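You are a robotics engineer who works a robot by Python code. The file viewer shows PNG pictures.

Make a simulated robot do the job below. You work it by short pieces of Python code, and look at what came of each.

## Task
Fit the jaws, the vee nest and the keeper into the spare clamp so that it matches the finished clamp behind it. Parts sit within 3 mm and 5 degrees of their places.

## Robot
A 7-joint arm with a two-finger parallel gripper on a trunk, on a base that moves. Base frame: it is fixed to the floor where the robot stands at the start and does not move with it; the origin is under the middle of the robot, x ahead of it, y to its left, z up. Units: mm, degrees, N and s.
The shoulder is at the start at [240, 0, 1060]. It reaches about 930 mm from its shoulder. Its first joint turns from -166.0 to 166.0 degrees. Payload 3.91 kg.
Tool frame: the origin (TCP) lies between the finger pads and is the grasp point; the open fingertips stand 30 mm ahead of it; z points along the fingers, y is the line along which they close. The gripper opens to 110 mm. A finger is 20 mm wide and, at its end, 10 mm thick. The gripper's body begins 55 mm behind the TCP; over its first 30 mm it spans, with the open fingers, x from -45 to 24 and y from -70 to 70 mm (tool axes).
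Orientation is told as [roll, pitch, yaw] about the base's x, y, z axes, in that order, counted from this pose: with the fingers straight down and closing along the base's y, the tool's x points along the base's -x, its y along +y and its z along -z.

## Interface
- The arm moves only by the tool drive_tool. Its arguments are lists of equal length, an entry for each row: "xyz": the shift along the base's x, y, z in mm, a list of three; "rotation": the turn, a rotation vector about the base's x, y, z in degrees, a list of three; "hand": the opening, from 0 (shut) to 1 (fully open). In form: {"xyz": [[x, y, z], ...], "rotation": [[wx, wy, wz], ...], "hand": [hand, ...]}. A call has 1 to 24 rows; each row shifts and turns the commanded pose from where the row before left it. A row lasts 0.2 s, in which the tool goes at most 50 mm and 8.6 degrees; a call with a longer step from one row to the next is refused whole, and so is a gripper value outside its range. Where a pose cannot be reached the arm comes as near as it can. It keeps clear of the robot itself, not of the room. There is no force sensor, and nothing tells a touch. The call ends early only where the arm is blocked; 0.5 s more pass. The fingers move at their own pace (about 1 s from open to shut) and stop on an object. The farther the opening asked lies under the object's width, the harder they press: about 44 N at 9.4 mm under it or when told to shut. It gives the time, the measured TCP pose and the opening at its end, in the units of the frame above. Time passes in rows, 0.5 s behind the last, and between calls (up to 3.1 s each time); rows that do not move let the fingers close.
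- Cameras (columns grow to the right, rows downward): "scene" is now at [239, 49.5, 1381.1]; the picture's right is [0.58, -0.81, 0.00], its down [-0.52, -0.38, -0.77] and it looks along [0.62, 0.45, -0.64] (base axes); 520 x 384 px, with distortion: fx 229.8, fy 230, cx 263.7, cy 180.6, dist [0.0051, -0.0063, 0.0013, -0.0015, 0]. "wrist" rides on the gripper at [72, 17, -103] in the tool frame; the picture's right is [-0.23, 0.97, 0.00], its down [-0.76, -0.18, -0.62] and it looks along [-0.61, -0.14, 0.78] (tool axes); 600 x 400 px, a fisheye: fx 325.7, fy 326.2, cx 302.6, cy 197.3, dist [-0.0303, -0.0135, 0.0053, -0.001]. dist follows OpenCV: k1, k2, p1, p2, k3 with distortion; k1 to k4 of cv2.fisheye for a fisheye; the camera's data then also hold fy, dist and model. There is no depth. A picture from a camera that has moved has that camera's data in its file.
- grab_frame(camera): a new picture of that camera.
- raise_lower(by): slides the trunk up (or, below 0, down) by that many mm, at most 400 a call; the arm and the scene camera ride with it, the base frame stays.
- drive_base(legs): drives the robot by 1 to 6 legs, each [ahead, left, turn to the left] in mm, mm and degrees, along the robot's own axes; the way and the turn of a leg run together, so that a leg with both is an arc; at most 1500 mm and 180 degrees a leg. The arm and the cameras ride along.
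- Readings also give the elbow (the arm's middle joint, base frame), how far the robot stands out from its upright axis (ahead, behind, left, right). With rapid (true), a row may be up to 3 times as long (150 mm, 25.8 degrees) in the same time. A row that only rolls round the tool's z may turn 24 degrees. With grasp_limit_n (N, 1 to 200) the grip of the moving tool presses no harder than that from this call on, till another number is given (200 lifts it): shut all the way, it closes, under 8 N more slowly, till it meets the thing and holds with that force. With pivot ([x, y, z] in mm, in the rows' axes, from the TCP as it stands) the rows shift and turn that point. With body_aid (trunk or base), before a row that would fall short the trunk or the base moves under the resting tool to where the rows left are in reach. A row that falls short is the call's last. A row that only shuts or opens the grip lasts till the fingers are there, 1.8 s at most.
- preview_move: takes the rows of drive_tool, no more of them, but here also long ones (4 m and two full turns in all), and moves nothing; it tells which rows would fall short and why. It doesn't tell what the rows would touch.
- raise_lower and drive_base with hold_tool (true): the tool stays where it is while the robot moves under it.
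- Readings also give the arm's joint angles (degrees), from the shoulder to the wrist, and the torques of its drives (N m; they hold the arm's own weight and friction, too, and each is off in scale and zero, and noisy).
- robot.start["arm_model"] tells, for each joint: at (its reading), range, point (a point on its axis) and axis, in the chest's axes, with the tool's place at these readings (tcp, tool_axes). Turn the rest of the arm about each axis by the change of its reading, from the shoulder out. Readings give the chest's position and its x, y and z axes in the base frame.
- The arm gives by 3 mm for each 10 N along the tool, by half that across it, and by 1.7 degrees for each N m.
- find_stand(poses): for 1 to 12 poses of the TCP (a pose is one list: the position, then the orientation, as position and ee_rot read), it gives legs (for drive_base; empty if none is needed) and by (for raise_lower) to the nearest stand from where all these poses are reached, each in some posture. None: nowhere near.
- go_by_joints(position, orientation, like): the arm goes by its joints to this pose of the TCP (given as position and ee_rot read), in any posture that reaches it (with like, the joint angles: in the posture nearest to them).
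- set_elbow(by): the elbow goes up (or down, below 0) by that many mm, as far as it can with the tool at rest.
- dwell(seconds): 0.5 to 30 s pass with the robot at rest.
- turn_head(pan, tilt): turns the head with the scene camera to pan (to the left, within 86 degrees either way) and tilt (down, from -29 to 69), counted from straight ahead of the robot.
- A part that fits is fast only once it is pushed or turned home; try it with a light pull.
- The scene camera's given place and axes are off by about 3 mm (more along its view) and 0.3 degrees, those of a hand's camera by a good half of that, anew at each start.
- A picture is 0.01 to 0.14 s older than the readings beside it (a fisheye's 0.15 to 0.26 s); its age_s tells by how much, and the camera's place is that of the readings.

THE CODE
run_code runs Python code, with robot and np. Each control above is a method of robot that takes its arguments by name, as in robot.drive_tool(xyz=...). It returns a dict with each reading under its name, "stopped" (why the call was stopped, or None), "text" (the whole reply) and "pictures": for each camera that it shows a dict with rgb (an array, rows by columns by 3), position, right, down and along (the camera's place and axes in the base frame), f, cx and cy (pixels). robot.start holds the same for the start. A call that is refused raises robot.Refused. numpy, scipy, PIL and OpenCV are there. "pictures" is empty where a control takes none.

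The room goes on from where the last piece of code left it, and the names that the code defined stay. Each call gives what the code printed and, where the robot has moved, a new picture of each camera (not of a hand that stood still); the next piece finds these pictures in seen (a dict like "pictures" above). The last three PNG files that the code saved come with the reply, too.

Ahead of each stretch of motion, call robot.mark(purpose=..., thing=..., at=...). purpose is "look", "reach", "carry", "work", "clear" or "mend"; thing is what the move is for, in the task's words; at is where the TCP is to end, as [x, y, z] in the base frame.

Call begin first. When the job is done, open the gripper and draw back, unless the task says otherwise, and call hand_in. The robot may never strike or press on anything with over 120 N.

Request:
begin()

```text
The code runs in /workdir/runs/start0.
t: 0.0
position: [469.0, 122.8, 1131.4]
ee_rot: [0.0, 0.0, 0.0]
width: 110.0
joint angles: [50.2, 115.6, -48.3, 128.0, -43.5, 101.9, -87.1]
joint torques: [0.23, 9.19, 6.01, -5.51, -0.06, -0.14, 0.08]
elbow: [463.6, -223.3, 1236.6]
trunk travel left (down, up): [-575.0, 107.0]
robot x, y, heading: [2.9, 2.1, 0.0]
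stands out: [541.0, 340.0, 340.0, 340.0]
chest position: [139.2, 0.8, 1060.3]
chest axes: [[1.0, 0.0, 0.0], [0.0, 1.0, 0.0], [0.0, 0.0, 1.0]]
head pan, tilt: [35.7, 40.1]
at 0 s; pictures: scene, wrist
```

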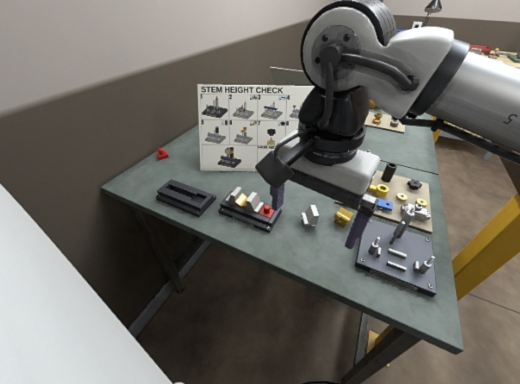

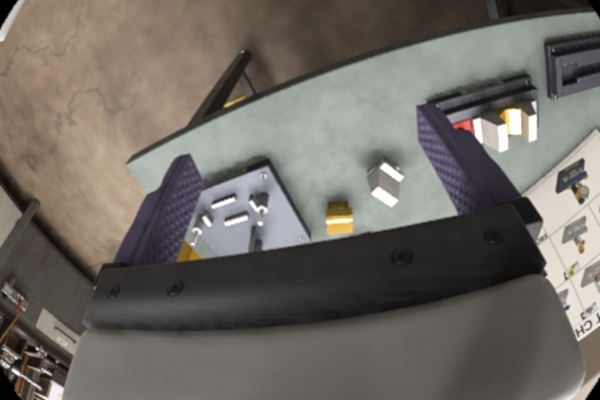

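```python
import numpy as np, cv2
from PIL import Image
print(robot.start.keys())
for k,v in robot.start.items():
    if k not in('pictures',): print(k, v)
for c,p in robot.start['pictures'].items():
    print(c,{k:v for k,v in p.items() if k!='rgb'})
def up(img,box,s,name):
    x0,y0,x1,y1=box
    im=Image.fromarray(img[y0:y1,x0:x1]).resize(((x1-x0)*s,(y1-y0)*s),Image.BICUBIC); im.save(name)
up(robot.start['pictures']['scene']['rgb'],(140,70,460,310),4,'a.png')
up(robot.start['pictures']['wrist']['rgb'],(300,20,600,260),4,'b.png')
```

```text
dict_keys(['stopped', 'text', 't', 'position', 'ee_rot', 'width', 'joint angles', 'joint torques', 'elbow', 'trunk travel left (down, up)', 'robot x, y, heading', 'stands out', 'chest position', 'chest axes', 'head pan, tilt', 'pictures', 'arm_model'])
stopped None
text t: 0.0
position: [469.0, 122.8, 1131.4]
ee_rot: [0.0, 0.0, 0.0]
width: 110.0
joint angles: [50.2, 115.6, -48.3, 128.0, -43.5, 101.9, -87.1]
joint torques: [0.23, 9.19, 6.01, -5.51, -0.06, -0.14, 0.08]
elbow: [463.6, -223.3, 1236.6]
trunk travel left (down, up): [-575.0, 107.0]
robot x, y, heading: [2.9, 2.1, 0.0]
stands out: [541.0, 340.0, 340.0, 340.0]
chest position: [139.2, 0.8, 1060.3]
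chest axes: [[1.0, 0.0, 0.0], [0.0, 1.0, 0.0], [0.0, 0.0, 1.0]]
head pan, tilt: [35.7, 40.1]
t 0.0
position [469.0, 122.8, 1131.4]
ee_rot [0.0, 0.0, 0.0]
width 110.0
joint angles [50.2, 115.6, -48.3, 128.0, -43.5, 101.9, -87.1]
joint torques [0.23, 9.19, 6.01, -5.51, -0.06, -0.14, 0.08]
elbow [463.6, -223.3, 1236.6]
trunk travel left (down, up) [-575.0, 107.0]
robot x, y, heading [2.9, 2.1, 0.0]
stands out [541.0, 340.0, 340.0, 340.0]
chest position [139.2, 0.8, 1060.3]
chest axes [[1.0, 0.0, 0.0], [0.0, 1.0, 0.0], [0.0, 0.0, 1.0]]
head pan, tilt [35.7, 40.1]
arm_model {'at': [50.15, 115.64, -48.31, 127.96, -43.49, 101.92, -87.15], 'range': [[-164.0, 164.0], [-66.0, 124.0], [-147.0, 147.0], [2.0, 147.0], [-164.0, 164.0], [-115.0, 115.0], [-172.0, 172.0]], 'point': [[100.0, 0.0, 100.0], [100.0, 0.0, 0.0], [162.4, -74.8, 46.7], [321.7, -224.5, 176.9], [340.6, -116.0, 225.8], [328.7, 123.2, 276.4], [328.7, 123.2, 206.4]], 'axis': [[0.0, 0.0, -1.0], [-0.7677, -0.6408, 0.0], [0.5777, -0.6921, 0.4327], [-0.7177, -0.1781, 0.6732], [-0.0487, 0.9772, 0.2066], [-0.9988, -0.0497, -0.0002], [0.0002, 0.0, -1.0]], 'slides': [False, False, False, False, False, False, False], 'tcp': [328.7, 123.2, 71.4], 'tool_axes': [[-1.0, 0.0, -0.0002], [0.0, 1.0, 0.0], [0.0002, 0.0, -1.0]]}
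scene {'position': array([ 239. ,   49.5, 1381.1]), 'right': array([ 0.5833, -0.8122,  0.    ]), 'down': array([-0.523 , -0.3756, -0.7651]), 'along': array([ 0.6215,  0.4463, -0.6439]), 'f': 229.8, 'cx': 263.7, 'cy': 180.6, 'fy': 230.0, 'dist': array([ 0.0051, -0.0063,  0.0013, -0.0015,  0.    ]), 'model': 'radial', 'age_s': 0.118}
wrist {'position': array([ 396.1,  139.5, 1234.1]), 'right': array([ 2.272e-01,  9.738e-01, -9.000e-04]), 'down': array([ 0.7618, -0.1772,  0.6231]), 'along': array([ 0.6066, -0.1423, -0.7822]), 'f': 325.7, 'cx': 302.6, 'cy': 197.3, 'fy': 326.2, 'dist': array([-0.0303, -0.0135,  0.0053, -0.001 ]), 'model': 'fisheye', 'age_s': 0.234}
at 0 s; pictures: a.png, b.png
```

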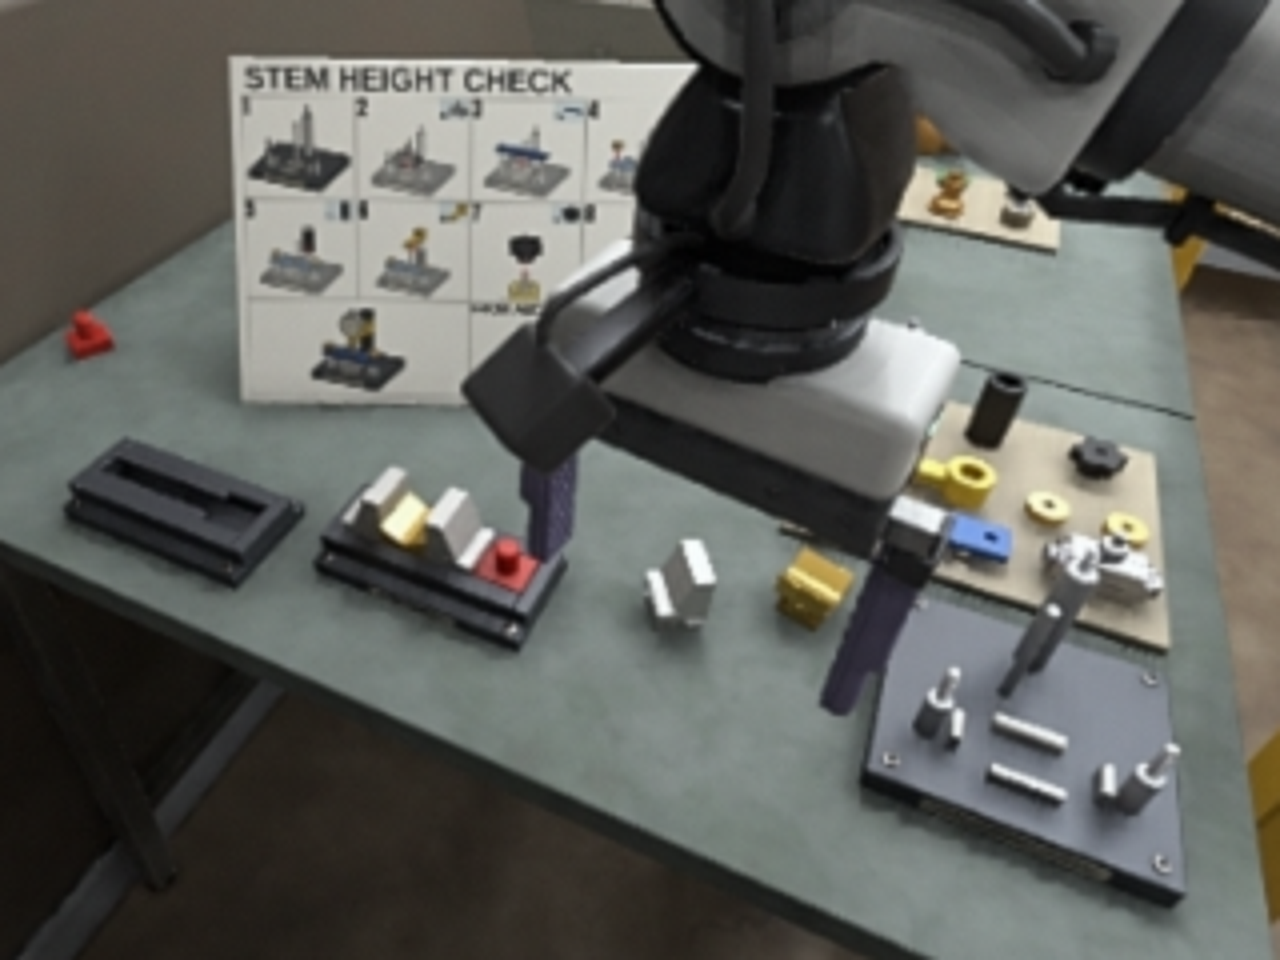

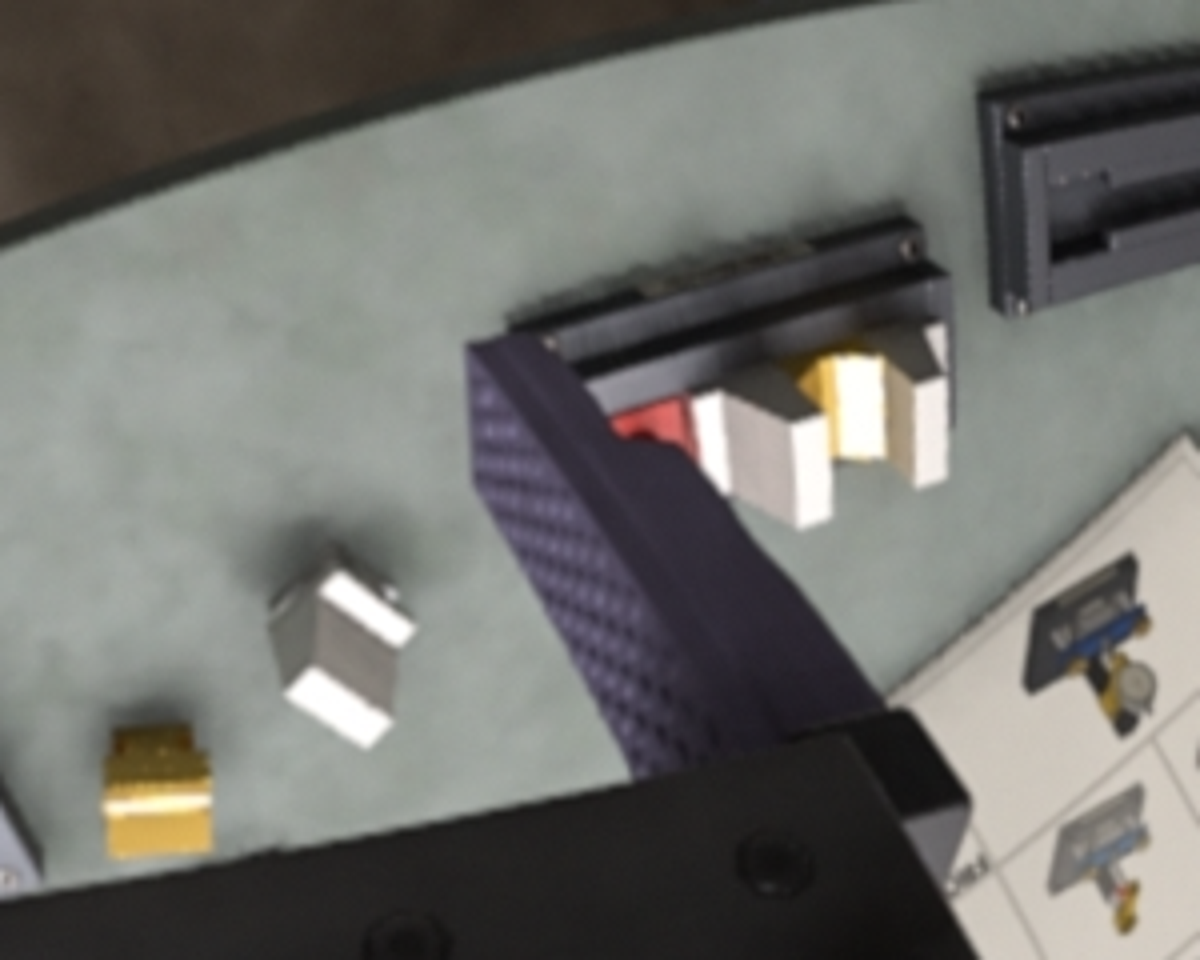

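```python
def ray(p,uv):
    K=np.array([[p['f'],0,p['cx']],[0,p.get('fy',p['f']),p['cy']],[0,0,1.]])
    pts=np.array(uv,float).reshape(-1,1,2)
    if p['model']=='fisheye':
        n=cv2.fisheye.undistortPoints(pts,K,np.array(p['dist'],float))
    else:
        n=cv2.undistortPoints(pts,K,np.array(p['dist'],float))
    n=n.reshape(-1,2)
    d=n[:,:1]*p['right']+n[:,1:]*p['down']+p['along']
    d/=np.linalg.norm(d,axis=1,keepdims=True)
    return d
def onz(p,uv,z):
    d=ray(p,uv); o=p['position']
    return (o+d*((z-o[2])/d[:,2:3])).squeeze()
def proj(p,X):
    X=np.array(X,float).reshape(-1,3)-p['position']
    c=np.stack([X@p['right'],X@p['down'],X@p['along']],1)
    K=np.array([[p['f'],0,p['cx']],[0,p.get('fy',p['f']),p['cy']],[0,0,1.]])
    if p['model']=='fisheye':
        r=np.hypot(c[:,0],c[:,1]); th=np.arctan2(r,c[:,2]); k=p['dist']
        td=th*(1+k[0]*th**2+k[1]*th**4+k[2]*th**6+k[3]*th**8)
        s=td/np.maximum(r,1e-9)
        return np.stack([c[:,0]*s*K[0,0]+K[0,2],c[:,1]*s*K[1,1]+K[1,2]],1)
    u,_=cv2.projectPoints(c,np.zeros(3),np.zeros(3),K,np.array(p['dist'],float))
    return u.reshape(-1,2)
def tri(*obs):
    A=np.zeros((3,3));b=np.zeros(3);L=[]
    for p,uv in obs:
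        d=ray(p,uv)[0];M=np.eye(3)-np.outer(d,d);A+=M;b+=M@p['position'];L.append((M,p['position']))
    X=np.linalg.solve(A,b)
    return X.round(1),[round(float(np.linalg.norm(M@(X-o))),1) for M,o in L]
S0=robot.start['pictures']['scene'];W0=robot.start['pictures']['wrist']
def sa(u,v): return (140+(u+.5)/4-.5,70+(v+.5)/4-.5)
def wb(u,v): return (300+(u+.5)/4-.5,20+(v+.5)/4-.5)
print('fin near screw R',tri((S0,sa(512,632)),(W0,wb(550,343))))
print('fin near screw L',tri((S0,sa(328,562)),(W0,wb(908,247))))
print('spare near screw R',tri((S0,sa(229,574)),(W0,wb(1016,118))))
print('spare far screw R',tri((S0,sa(298,509)),(W0,wb(1020,306))))
print('jaw top',tri((S0,sa(697,562)),(W0,wb(338,707))))
print('plate screw',tri((S0,sa(890,760)),(W0,(264,176))))
for n,uv in dict(corner1=(101,187),corner2=(461,351),keeper=(162,156),nest=sa(810,600)).items():
    for z in (850,880,900): print(n,z,onz(S0,uv,z))
```

```text
fin near screw R (array([564.6, 268.4, 885.3]), [1.5, 1.5])
fin near screw L (array([567.5, 448.4, 834.2]), [3.3, 3.3])
spare near screw R (array([515.5, 508.4, 829.9]), [1.8, 1.8])
spare far screw R (array([592.7, 507.4, 841.2]), [1.7, 1.7])
jaw top (array([640.6, 179.4, 944.3]), [0.2, 0.2])
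plate screw (array([626.3,  32.2, 875. ]), [0.7, 0.7])
corner1 850 [395.6909441  855.58384703 850.        ]
corner1 880 [386.84001523 810.05096168 880.        ]
corner1 900 [380.93939598 779.69570478 900.        ]
corner2 850 [ 562.09926931 -184.84472942  850.        ]
corner2 880 [ 543.84851036 -171.6074071   880.        ]
corner2 900 [ 531.68133772 -162.78252556  900.        ]
keeper 850 [635.88311336 848.05927772 850.        ]
keeper 880 [613.46456054 802.95142924 880.        ]
keeper 900 [598.51885867 772.87953024 900.        ]
nest 850 [741.5939677  121.78700567 850.        ]
nest 880 [713.20417476 117.70376302 880.        ]
nest 900 [694.27764613 114.98160126 900.        ]
at 0 s; pictures: none, as the robot has not moved
```

```python
robot.mark(purpose="look",thing="spare clamp and keeper",at=[469,123,1131])
r=robot.turn_head(pan=68,tilt=45)
print(r['text'])
S1=robot.grab_frame(camera='scene')['pictures']['scene']
print({k:v for k,v in S1.items() if k!='rgb'})
up(S1['rgb'],(0,0,520,384),2,'a.png')
```

```text
t: 1.4
position: [469.0, 122.8, 1131.4]
ee_rot: [0.0, 0.0, 0.0]
width: 110.0
joint angles: [50.2, 115.6, -48.3, 128.0, -43.5, 101.9, -87.1]
joint torques: [0.18, 9.28, 5.79, -5.24, -0.08, -0.15, 0.08]
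elbow: [463.6, -223.3, 1236.6]
trunk travel left (down, up): [-575.0, 107.0]
robot x, y, heading: [2.9, 2.1, 0.0]
stands out: [541.0, 340.0, 340.0, 340.0]
chest position: [139.2, 0.8, 1060.3]
chest axes: [[1.0, 0.0, 0.0], [0.0, 1.0, 0.0], [0.0, 0.0, 1.0]]
head pan, tilt: [68.0, 45.0]
{'position': array([ 200.4,   75.4, 1374. ]), 'right': array([ 0.9273, -0.3744,  0.    ]), 'down': array([-0.2648, -0.6557, -0.7071]), 'along': array([ 0.2647,  0.6556, -0.7072]), 'f': 229.8, 'cx': 263.7, 'cy': 180.6, 'fy': 230.0, 'dist': array([ 0.0051, -0.0063,  0.0013, -0.0015,  0.    ]), 'model': 'radial', 'age_s': 0.128}
at 1 s; pictures: scene, wrist, a.png
```

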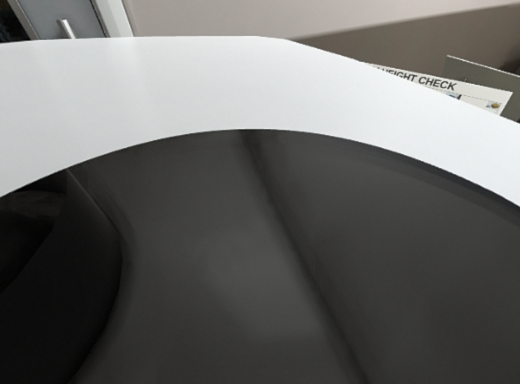

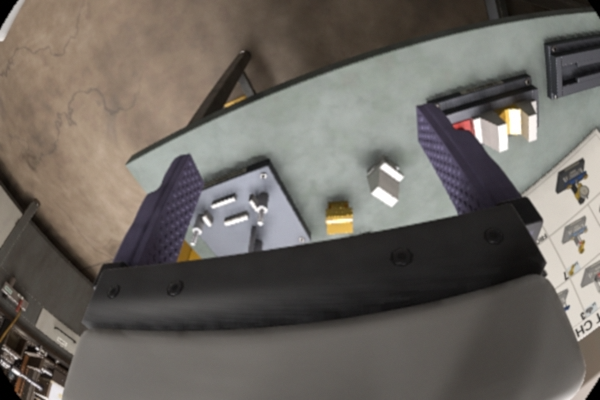

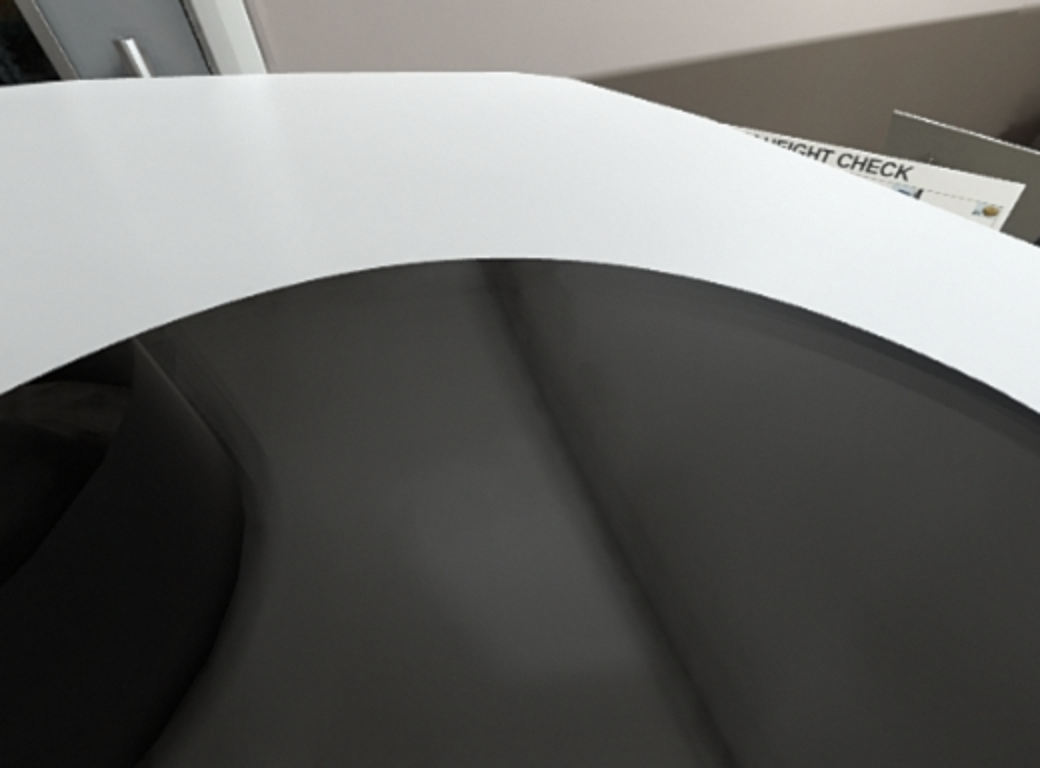

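```python
def crop(img,box,s,name,gamma=1.0,grid=10):
    from PIL import ImageDraw
    x0,y0,x1,y1=box
    a=img[y0:y1,x0:x1].astype(float)
    a=(255*(a/255)**gamma).clip(0,255).astype(np.uint8)
    im=Image.fromarray(a).resize(((x1-x0)*s,(y1-y0)*s),Image.BICUBIC)
    d=ImageDraw.Draw(im)
    if grid:
        for x in range(-(-x0//grid)*grid,x1,grid):
            X=(x-x0+.5)*s; d.line([(X,0),(X,8)],fill=(0,255,255)); d.text((X+2,8),str(x),fill=(0,255,255))
        for y in range(-(-y0//grid)*grid,y1,grid):
            Y=(y-y0+.5)*s; d.line([(0,Y),(8,Y)],fill=(0,255,255)); d.text((10,Y-5),str(y),fill=(0,255,255))
    if name: im.save(name)
    return im
def avg(cam,n=6):
    ps=[robot.grab_frame(camera=cam)['pictures'][cam] for _ in range(n)]
    p=dict(ps[-1]); p['rgb']=np.mean([q['rgb'].astype(float) for q in ps],0).round().astype(np.uint8); return p
W0=avg('wrist')
crop(S0['rgb'],(145,160,295,245),8,'a.png',0.6)
crop(W0['rgb'],(410,20,600,170),7,'b.png',0.6)
crop(S0['rgb'],(0,0,520,384),2,'c.png',0.55,50)
```

```text
at 1 s; pictures: a.png, b.png, c.png
```

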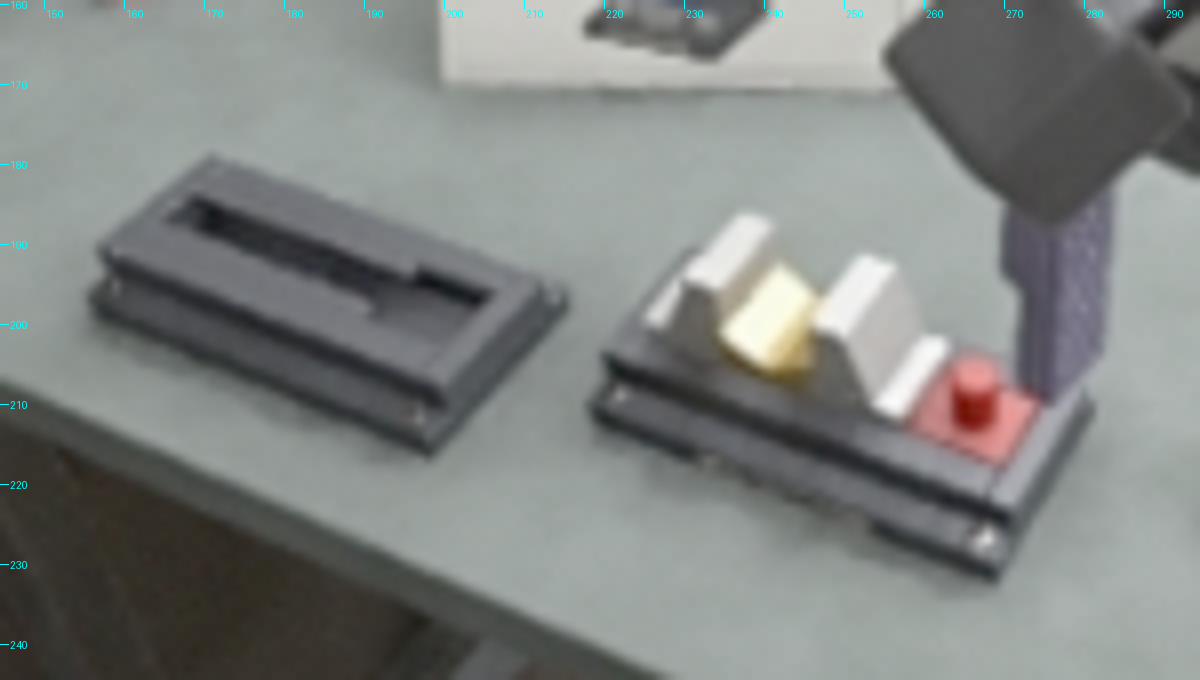

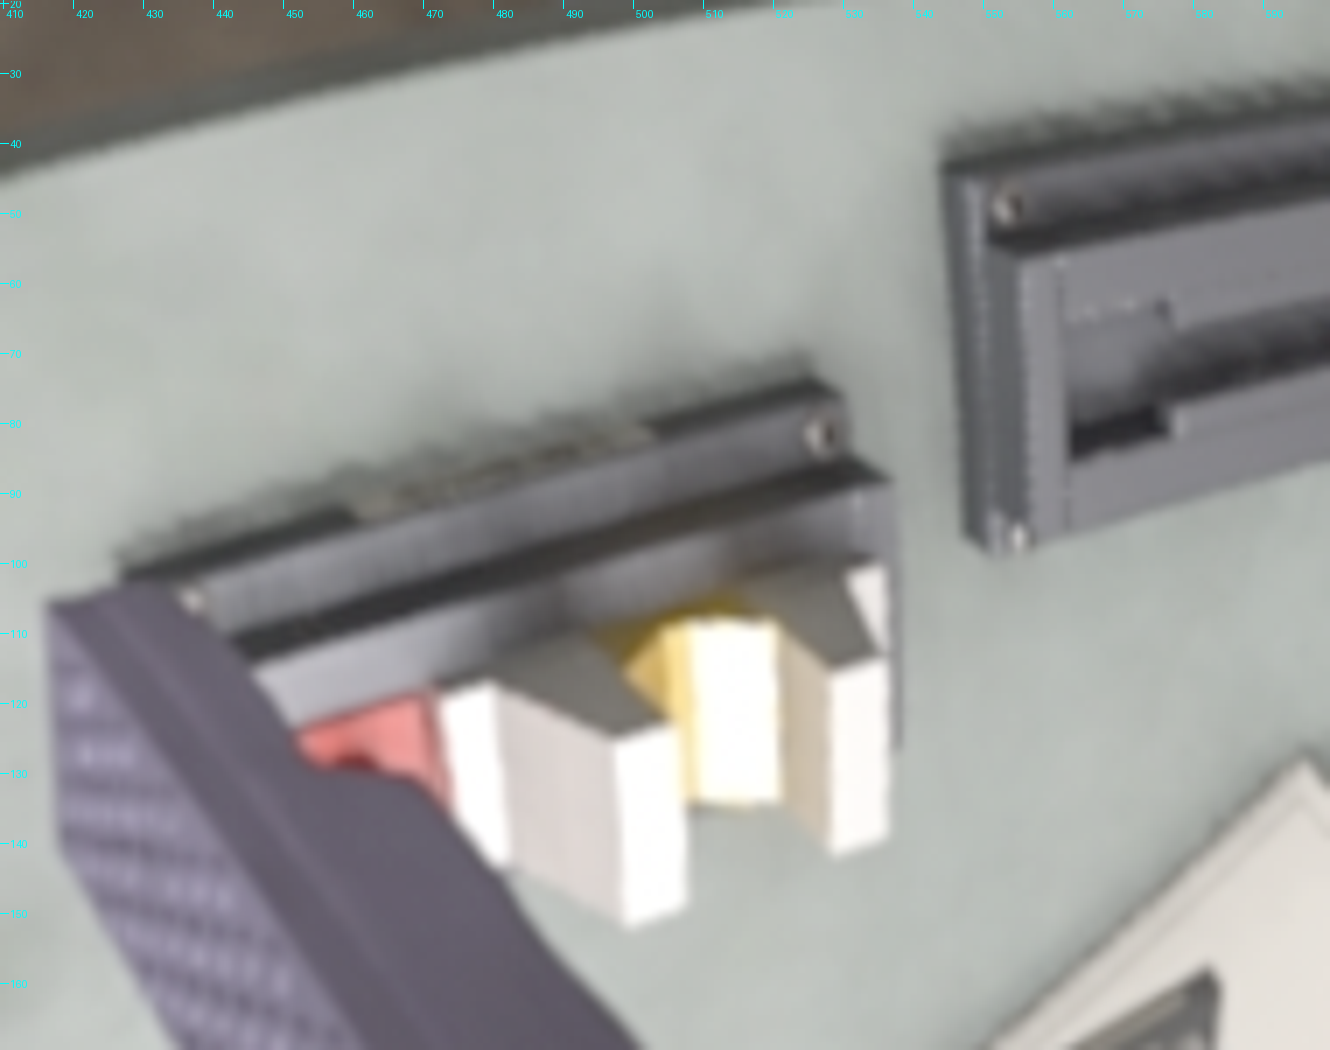

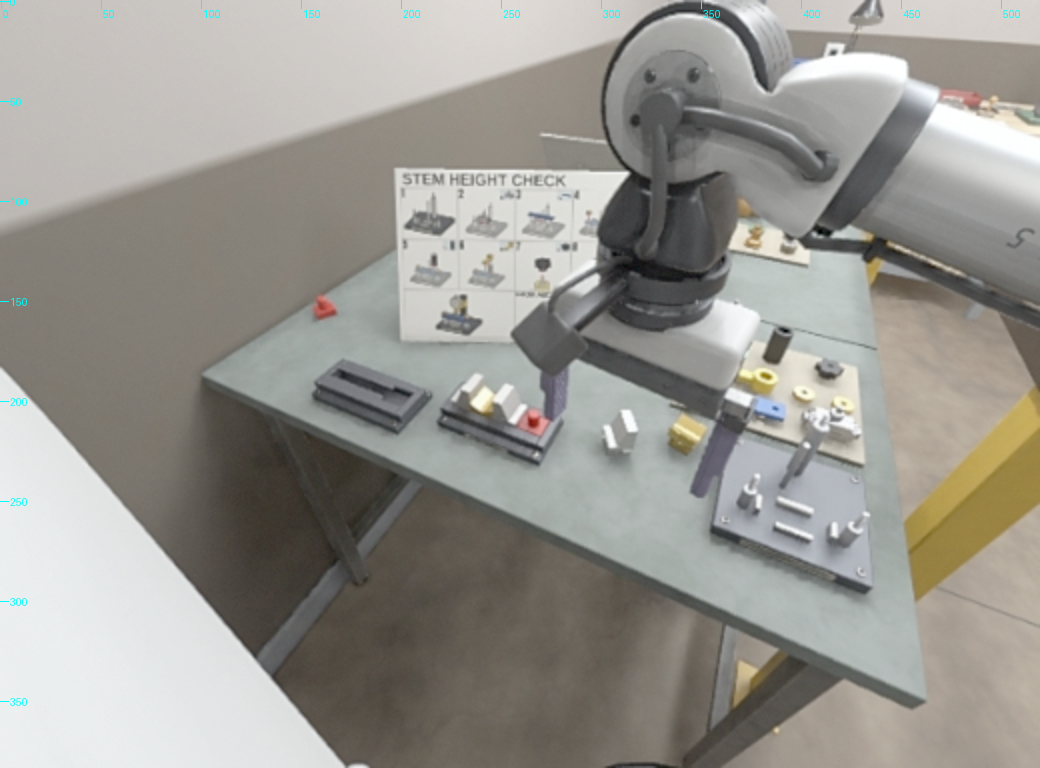

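```python
crop(S0['rgb'],(330,200,480,370),6,'a.png',0.7)
crop(W0['rgb'],(110,130,330,270),6,'b.png',0.7)
print(tri((S0,(462,350.5)),(W0,(127,163))))
print('floor pts',onz(S0,[(130,335),(205,245),(180,290),(345,380)],0))
```

```text
(array([ 571.6, -191.9,  837.3]), [0.3, 0.3])
floor pts [[ 160.94982505  845.16327467    0.        ]
 [ 765.48484939  932.52999967    0.        ]
 [ 461.84526142  821.98144399    0.        ]
 [ 636.69335903 -126.92445723    0.        ]]
at 1 s; pictures: a.png, b.png
```

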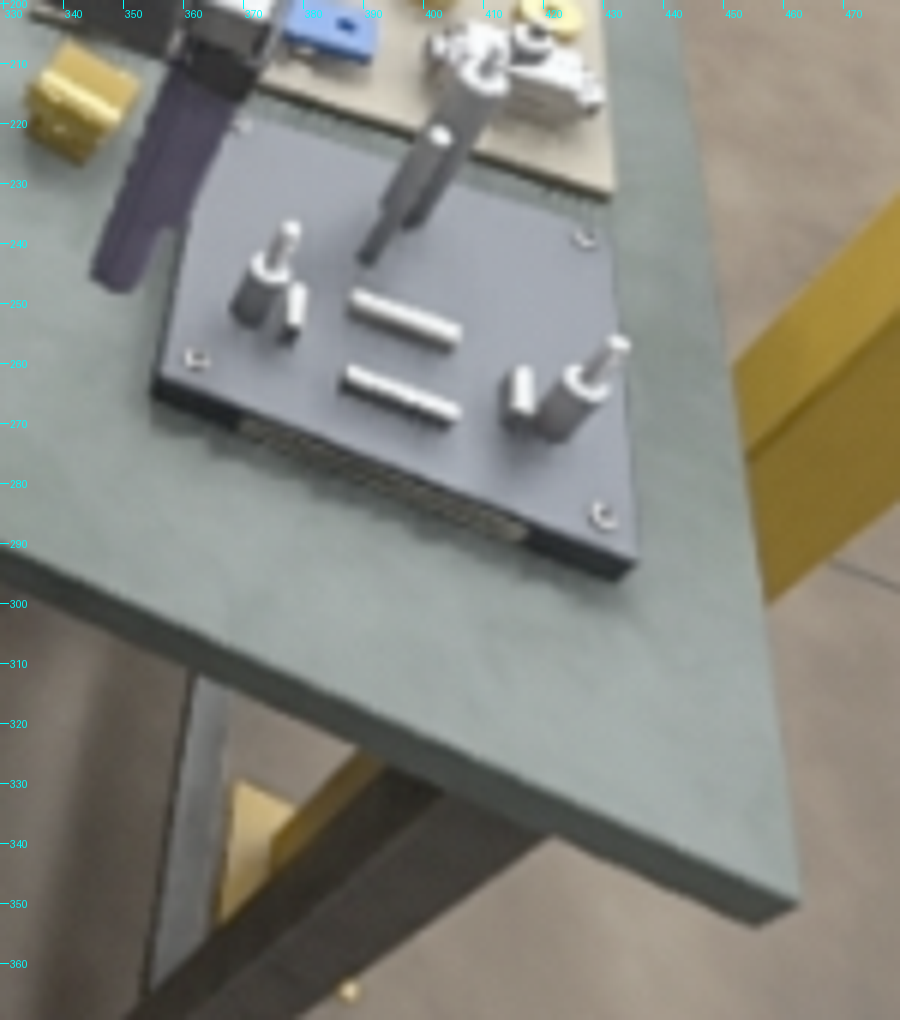

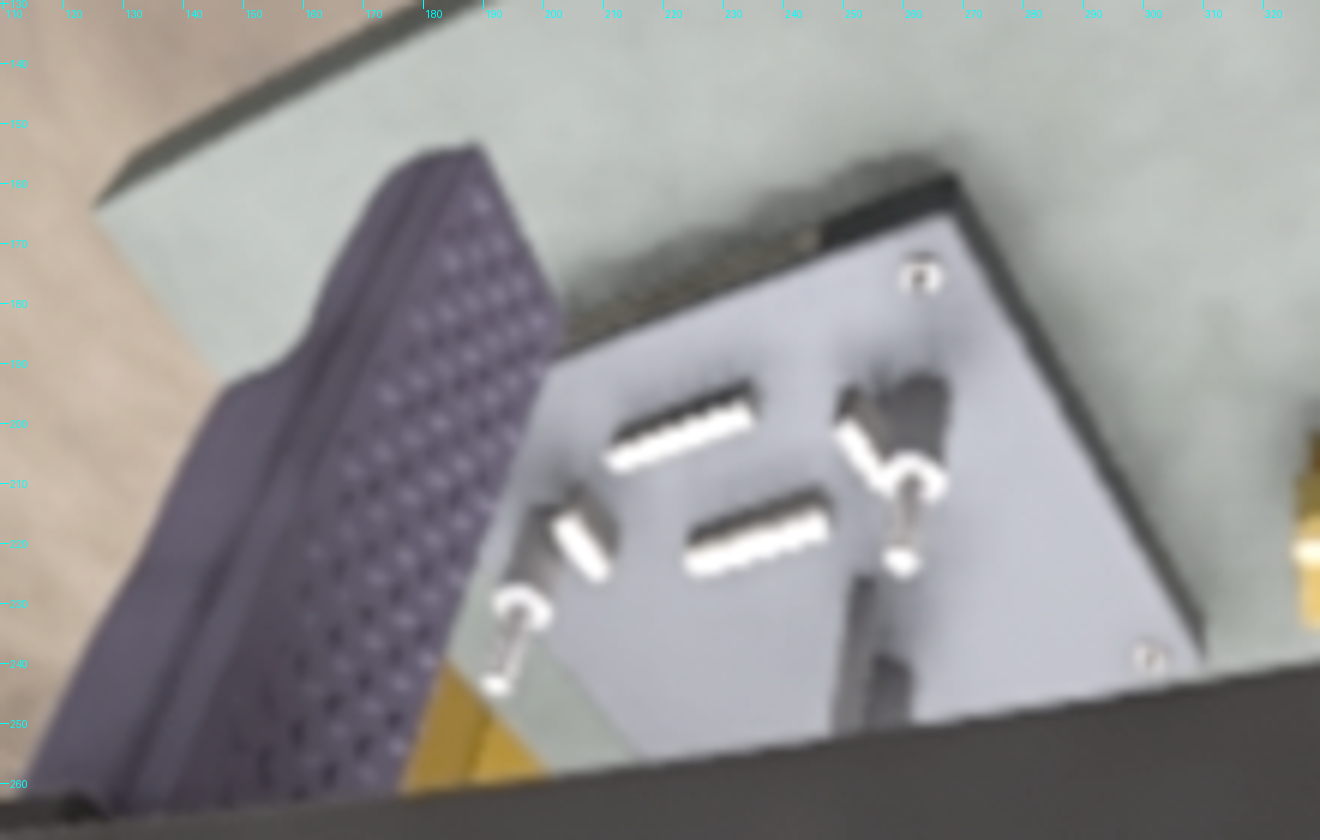

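```python
robot.mark(purpose="reach",thing="stand in front of the spare clamp and its parts",at=[420,535,1131])
r=robot.turn_head(pan=0,tilt=48)
Sa=avg('scene',4)
crop(Sa['rgb'],(0,0,520,384),2,'c.png',0.8,50)
r=robot.drive_base(legs=[[0,340,9]])
print(r['text'])
S2=avg('scene');W2=avg('wrist')
crop(S2['rgb'],(0,0,520,384),2,'a.png',0.8,50)
crop(W2['rgb'],(0,0,600,400),2,'b.png',0.8,50)
```

```text
t: 6.4
position: [415.2, 532.0, 1131.6]
ee_rot: [-0.1, 0.0, 9.3]
width: 110.0
joint angles: [50.1, 115.7, -48.3, 128.0, -43.5, 101.9, -87.1]
joint torques: [0.43, 8.91, 6.05, -5.07, -0.1, -0.25, 0.03]
elbow: [464.4, 188.9, 1235.7]
trunk travel left (down, up): [-575.0, 107.0]
robot x, y, heading: [-28.4, 337.0, 9.5]
stands out: [542.0, 340.0, 340.0, 340.0]
chest position: [110.6, 358.0, 1059.2]
chest axes: [[0.9869, 0.1614, 0.0], [-0.1614, 0.9869, 0.0006], [0.0001, -0.0005, 1.0]]
head pan, tilt: [0.0, 48.1]
at 6 s; pictures: scene, wrist, c.png, a.png, b.png
```

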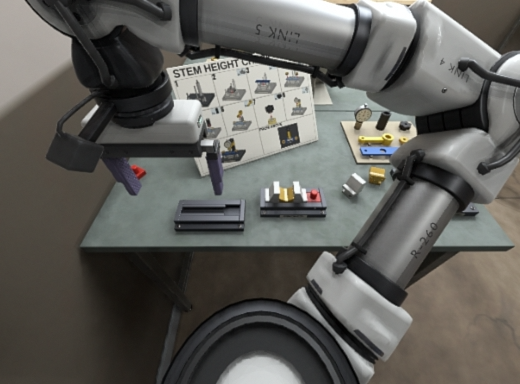

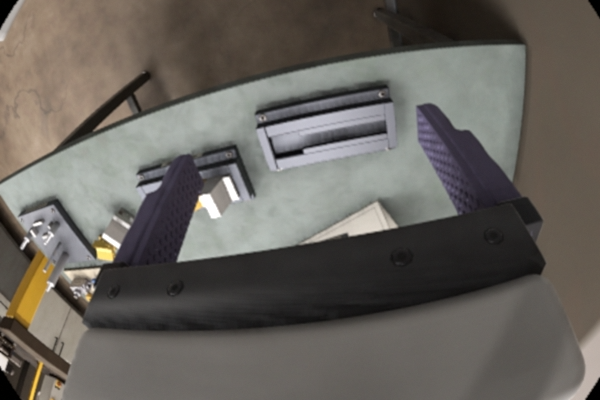

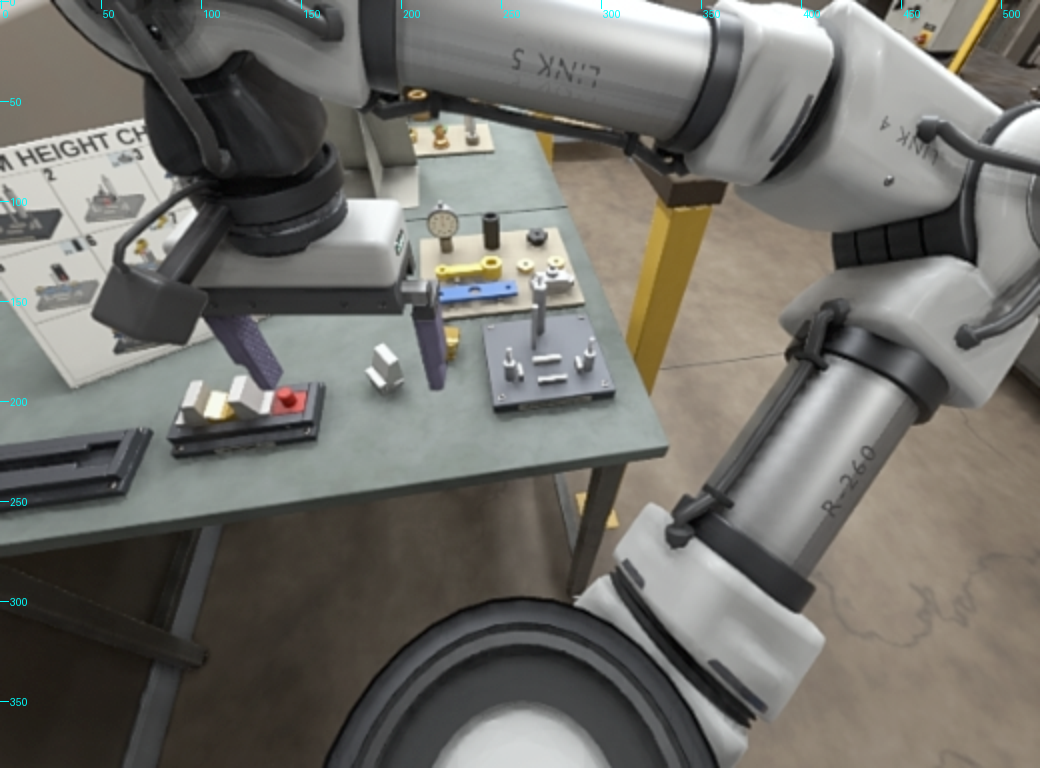

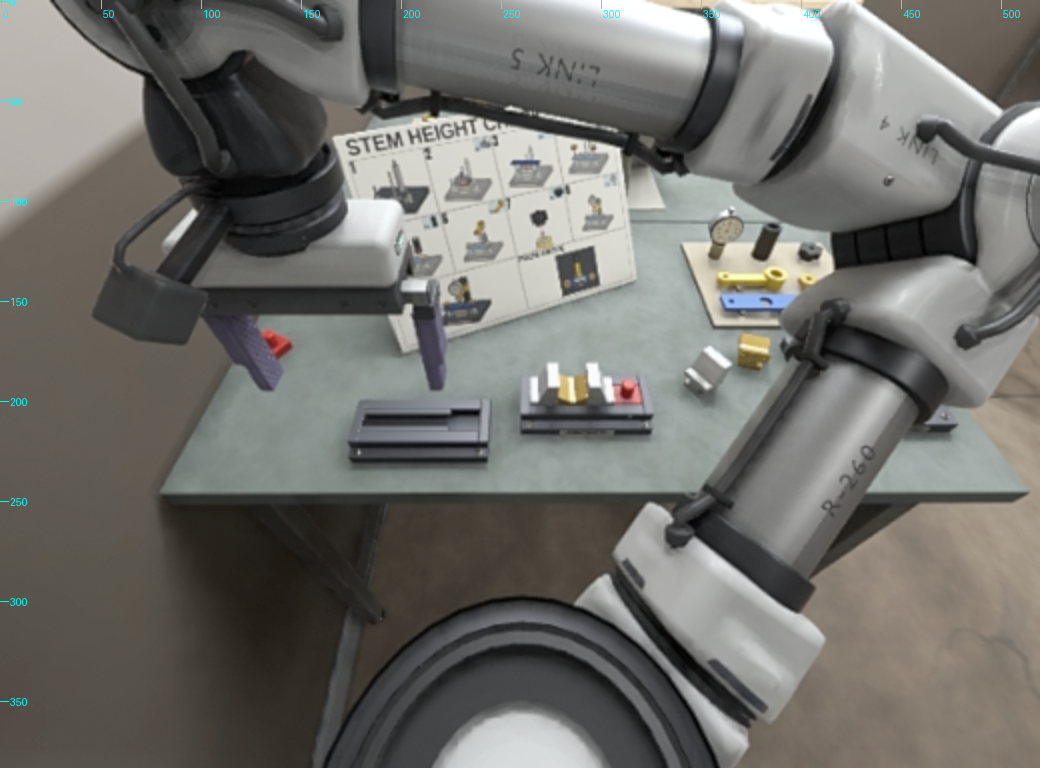

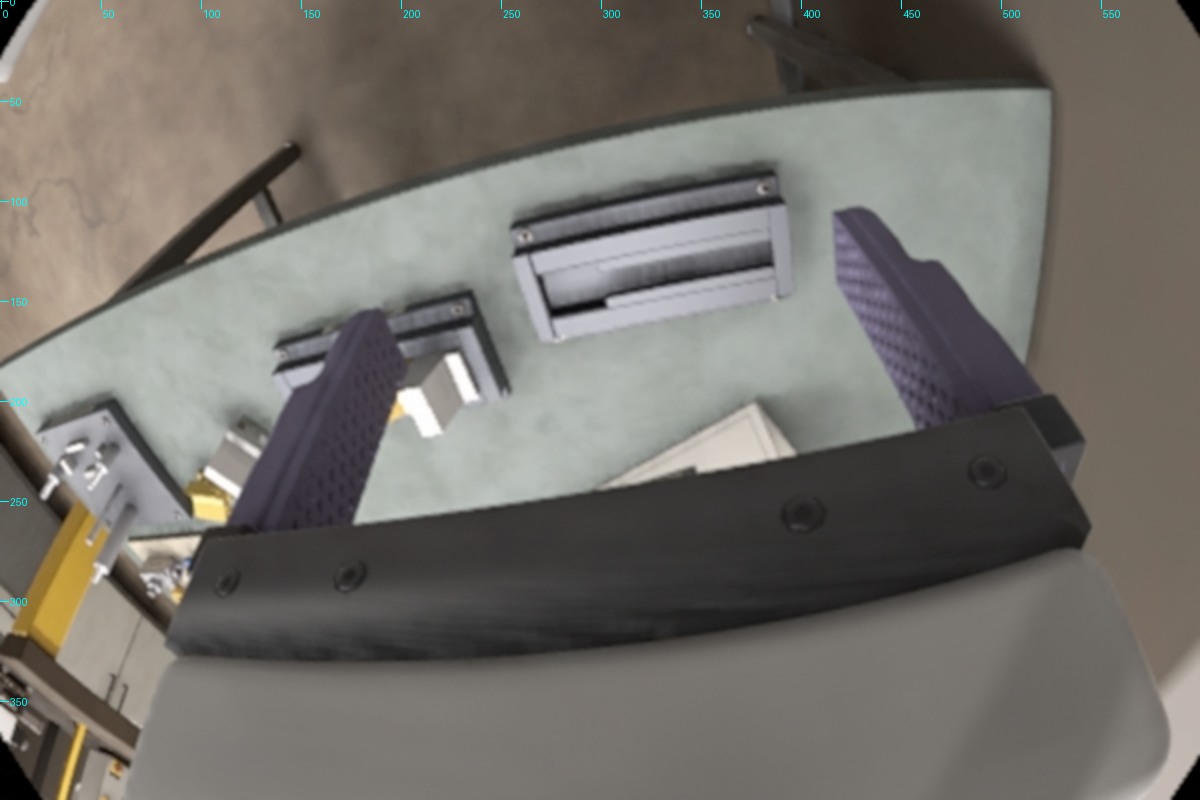

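```python
crop(S2['rgb'],(250,60,430,230),7,'a.png',0.8)
crop(Sa['rgb'],(160,30,320,210),7,'b.png',0.8)
crop(W2['rgb'],(240,70,410,190),8,'c.png',0.7)
```

```text
at 6 s; pictures: a.png, b.png, c.png
```

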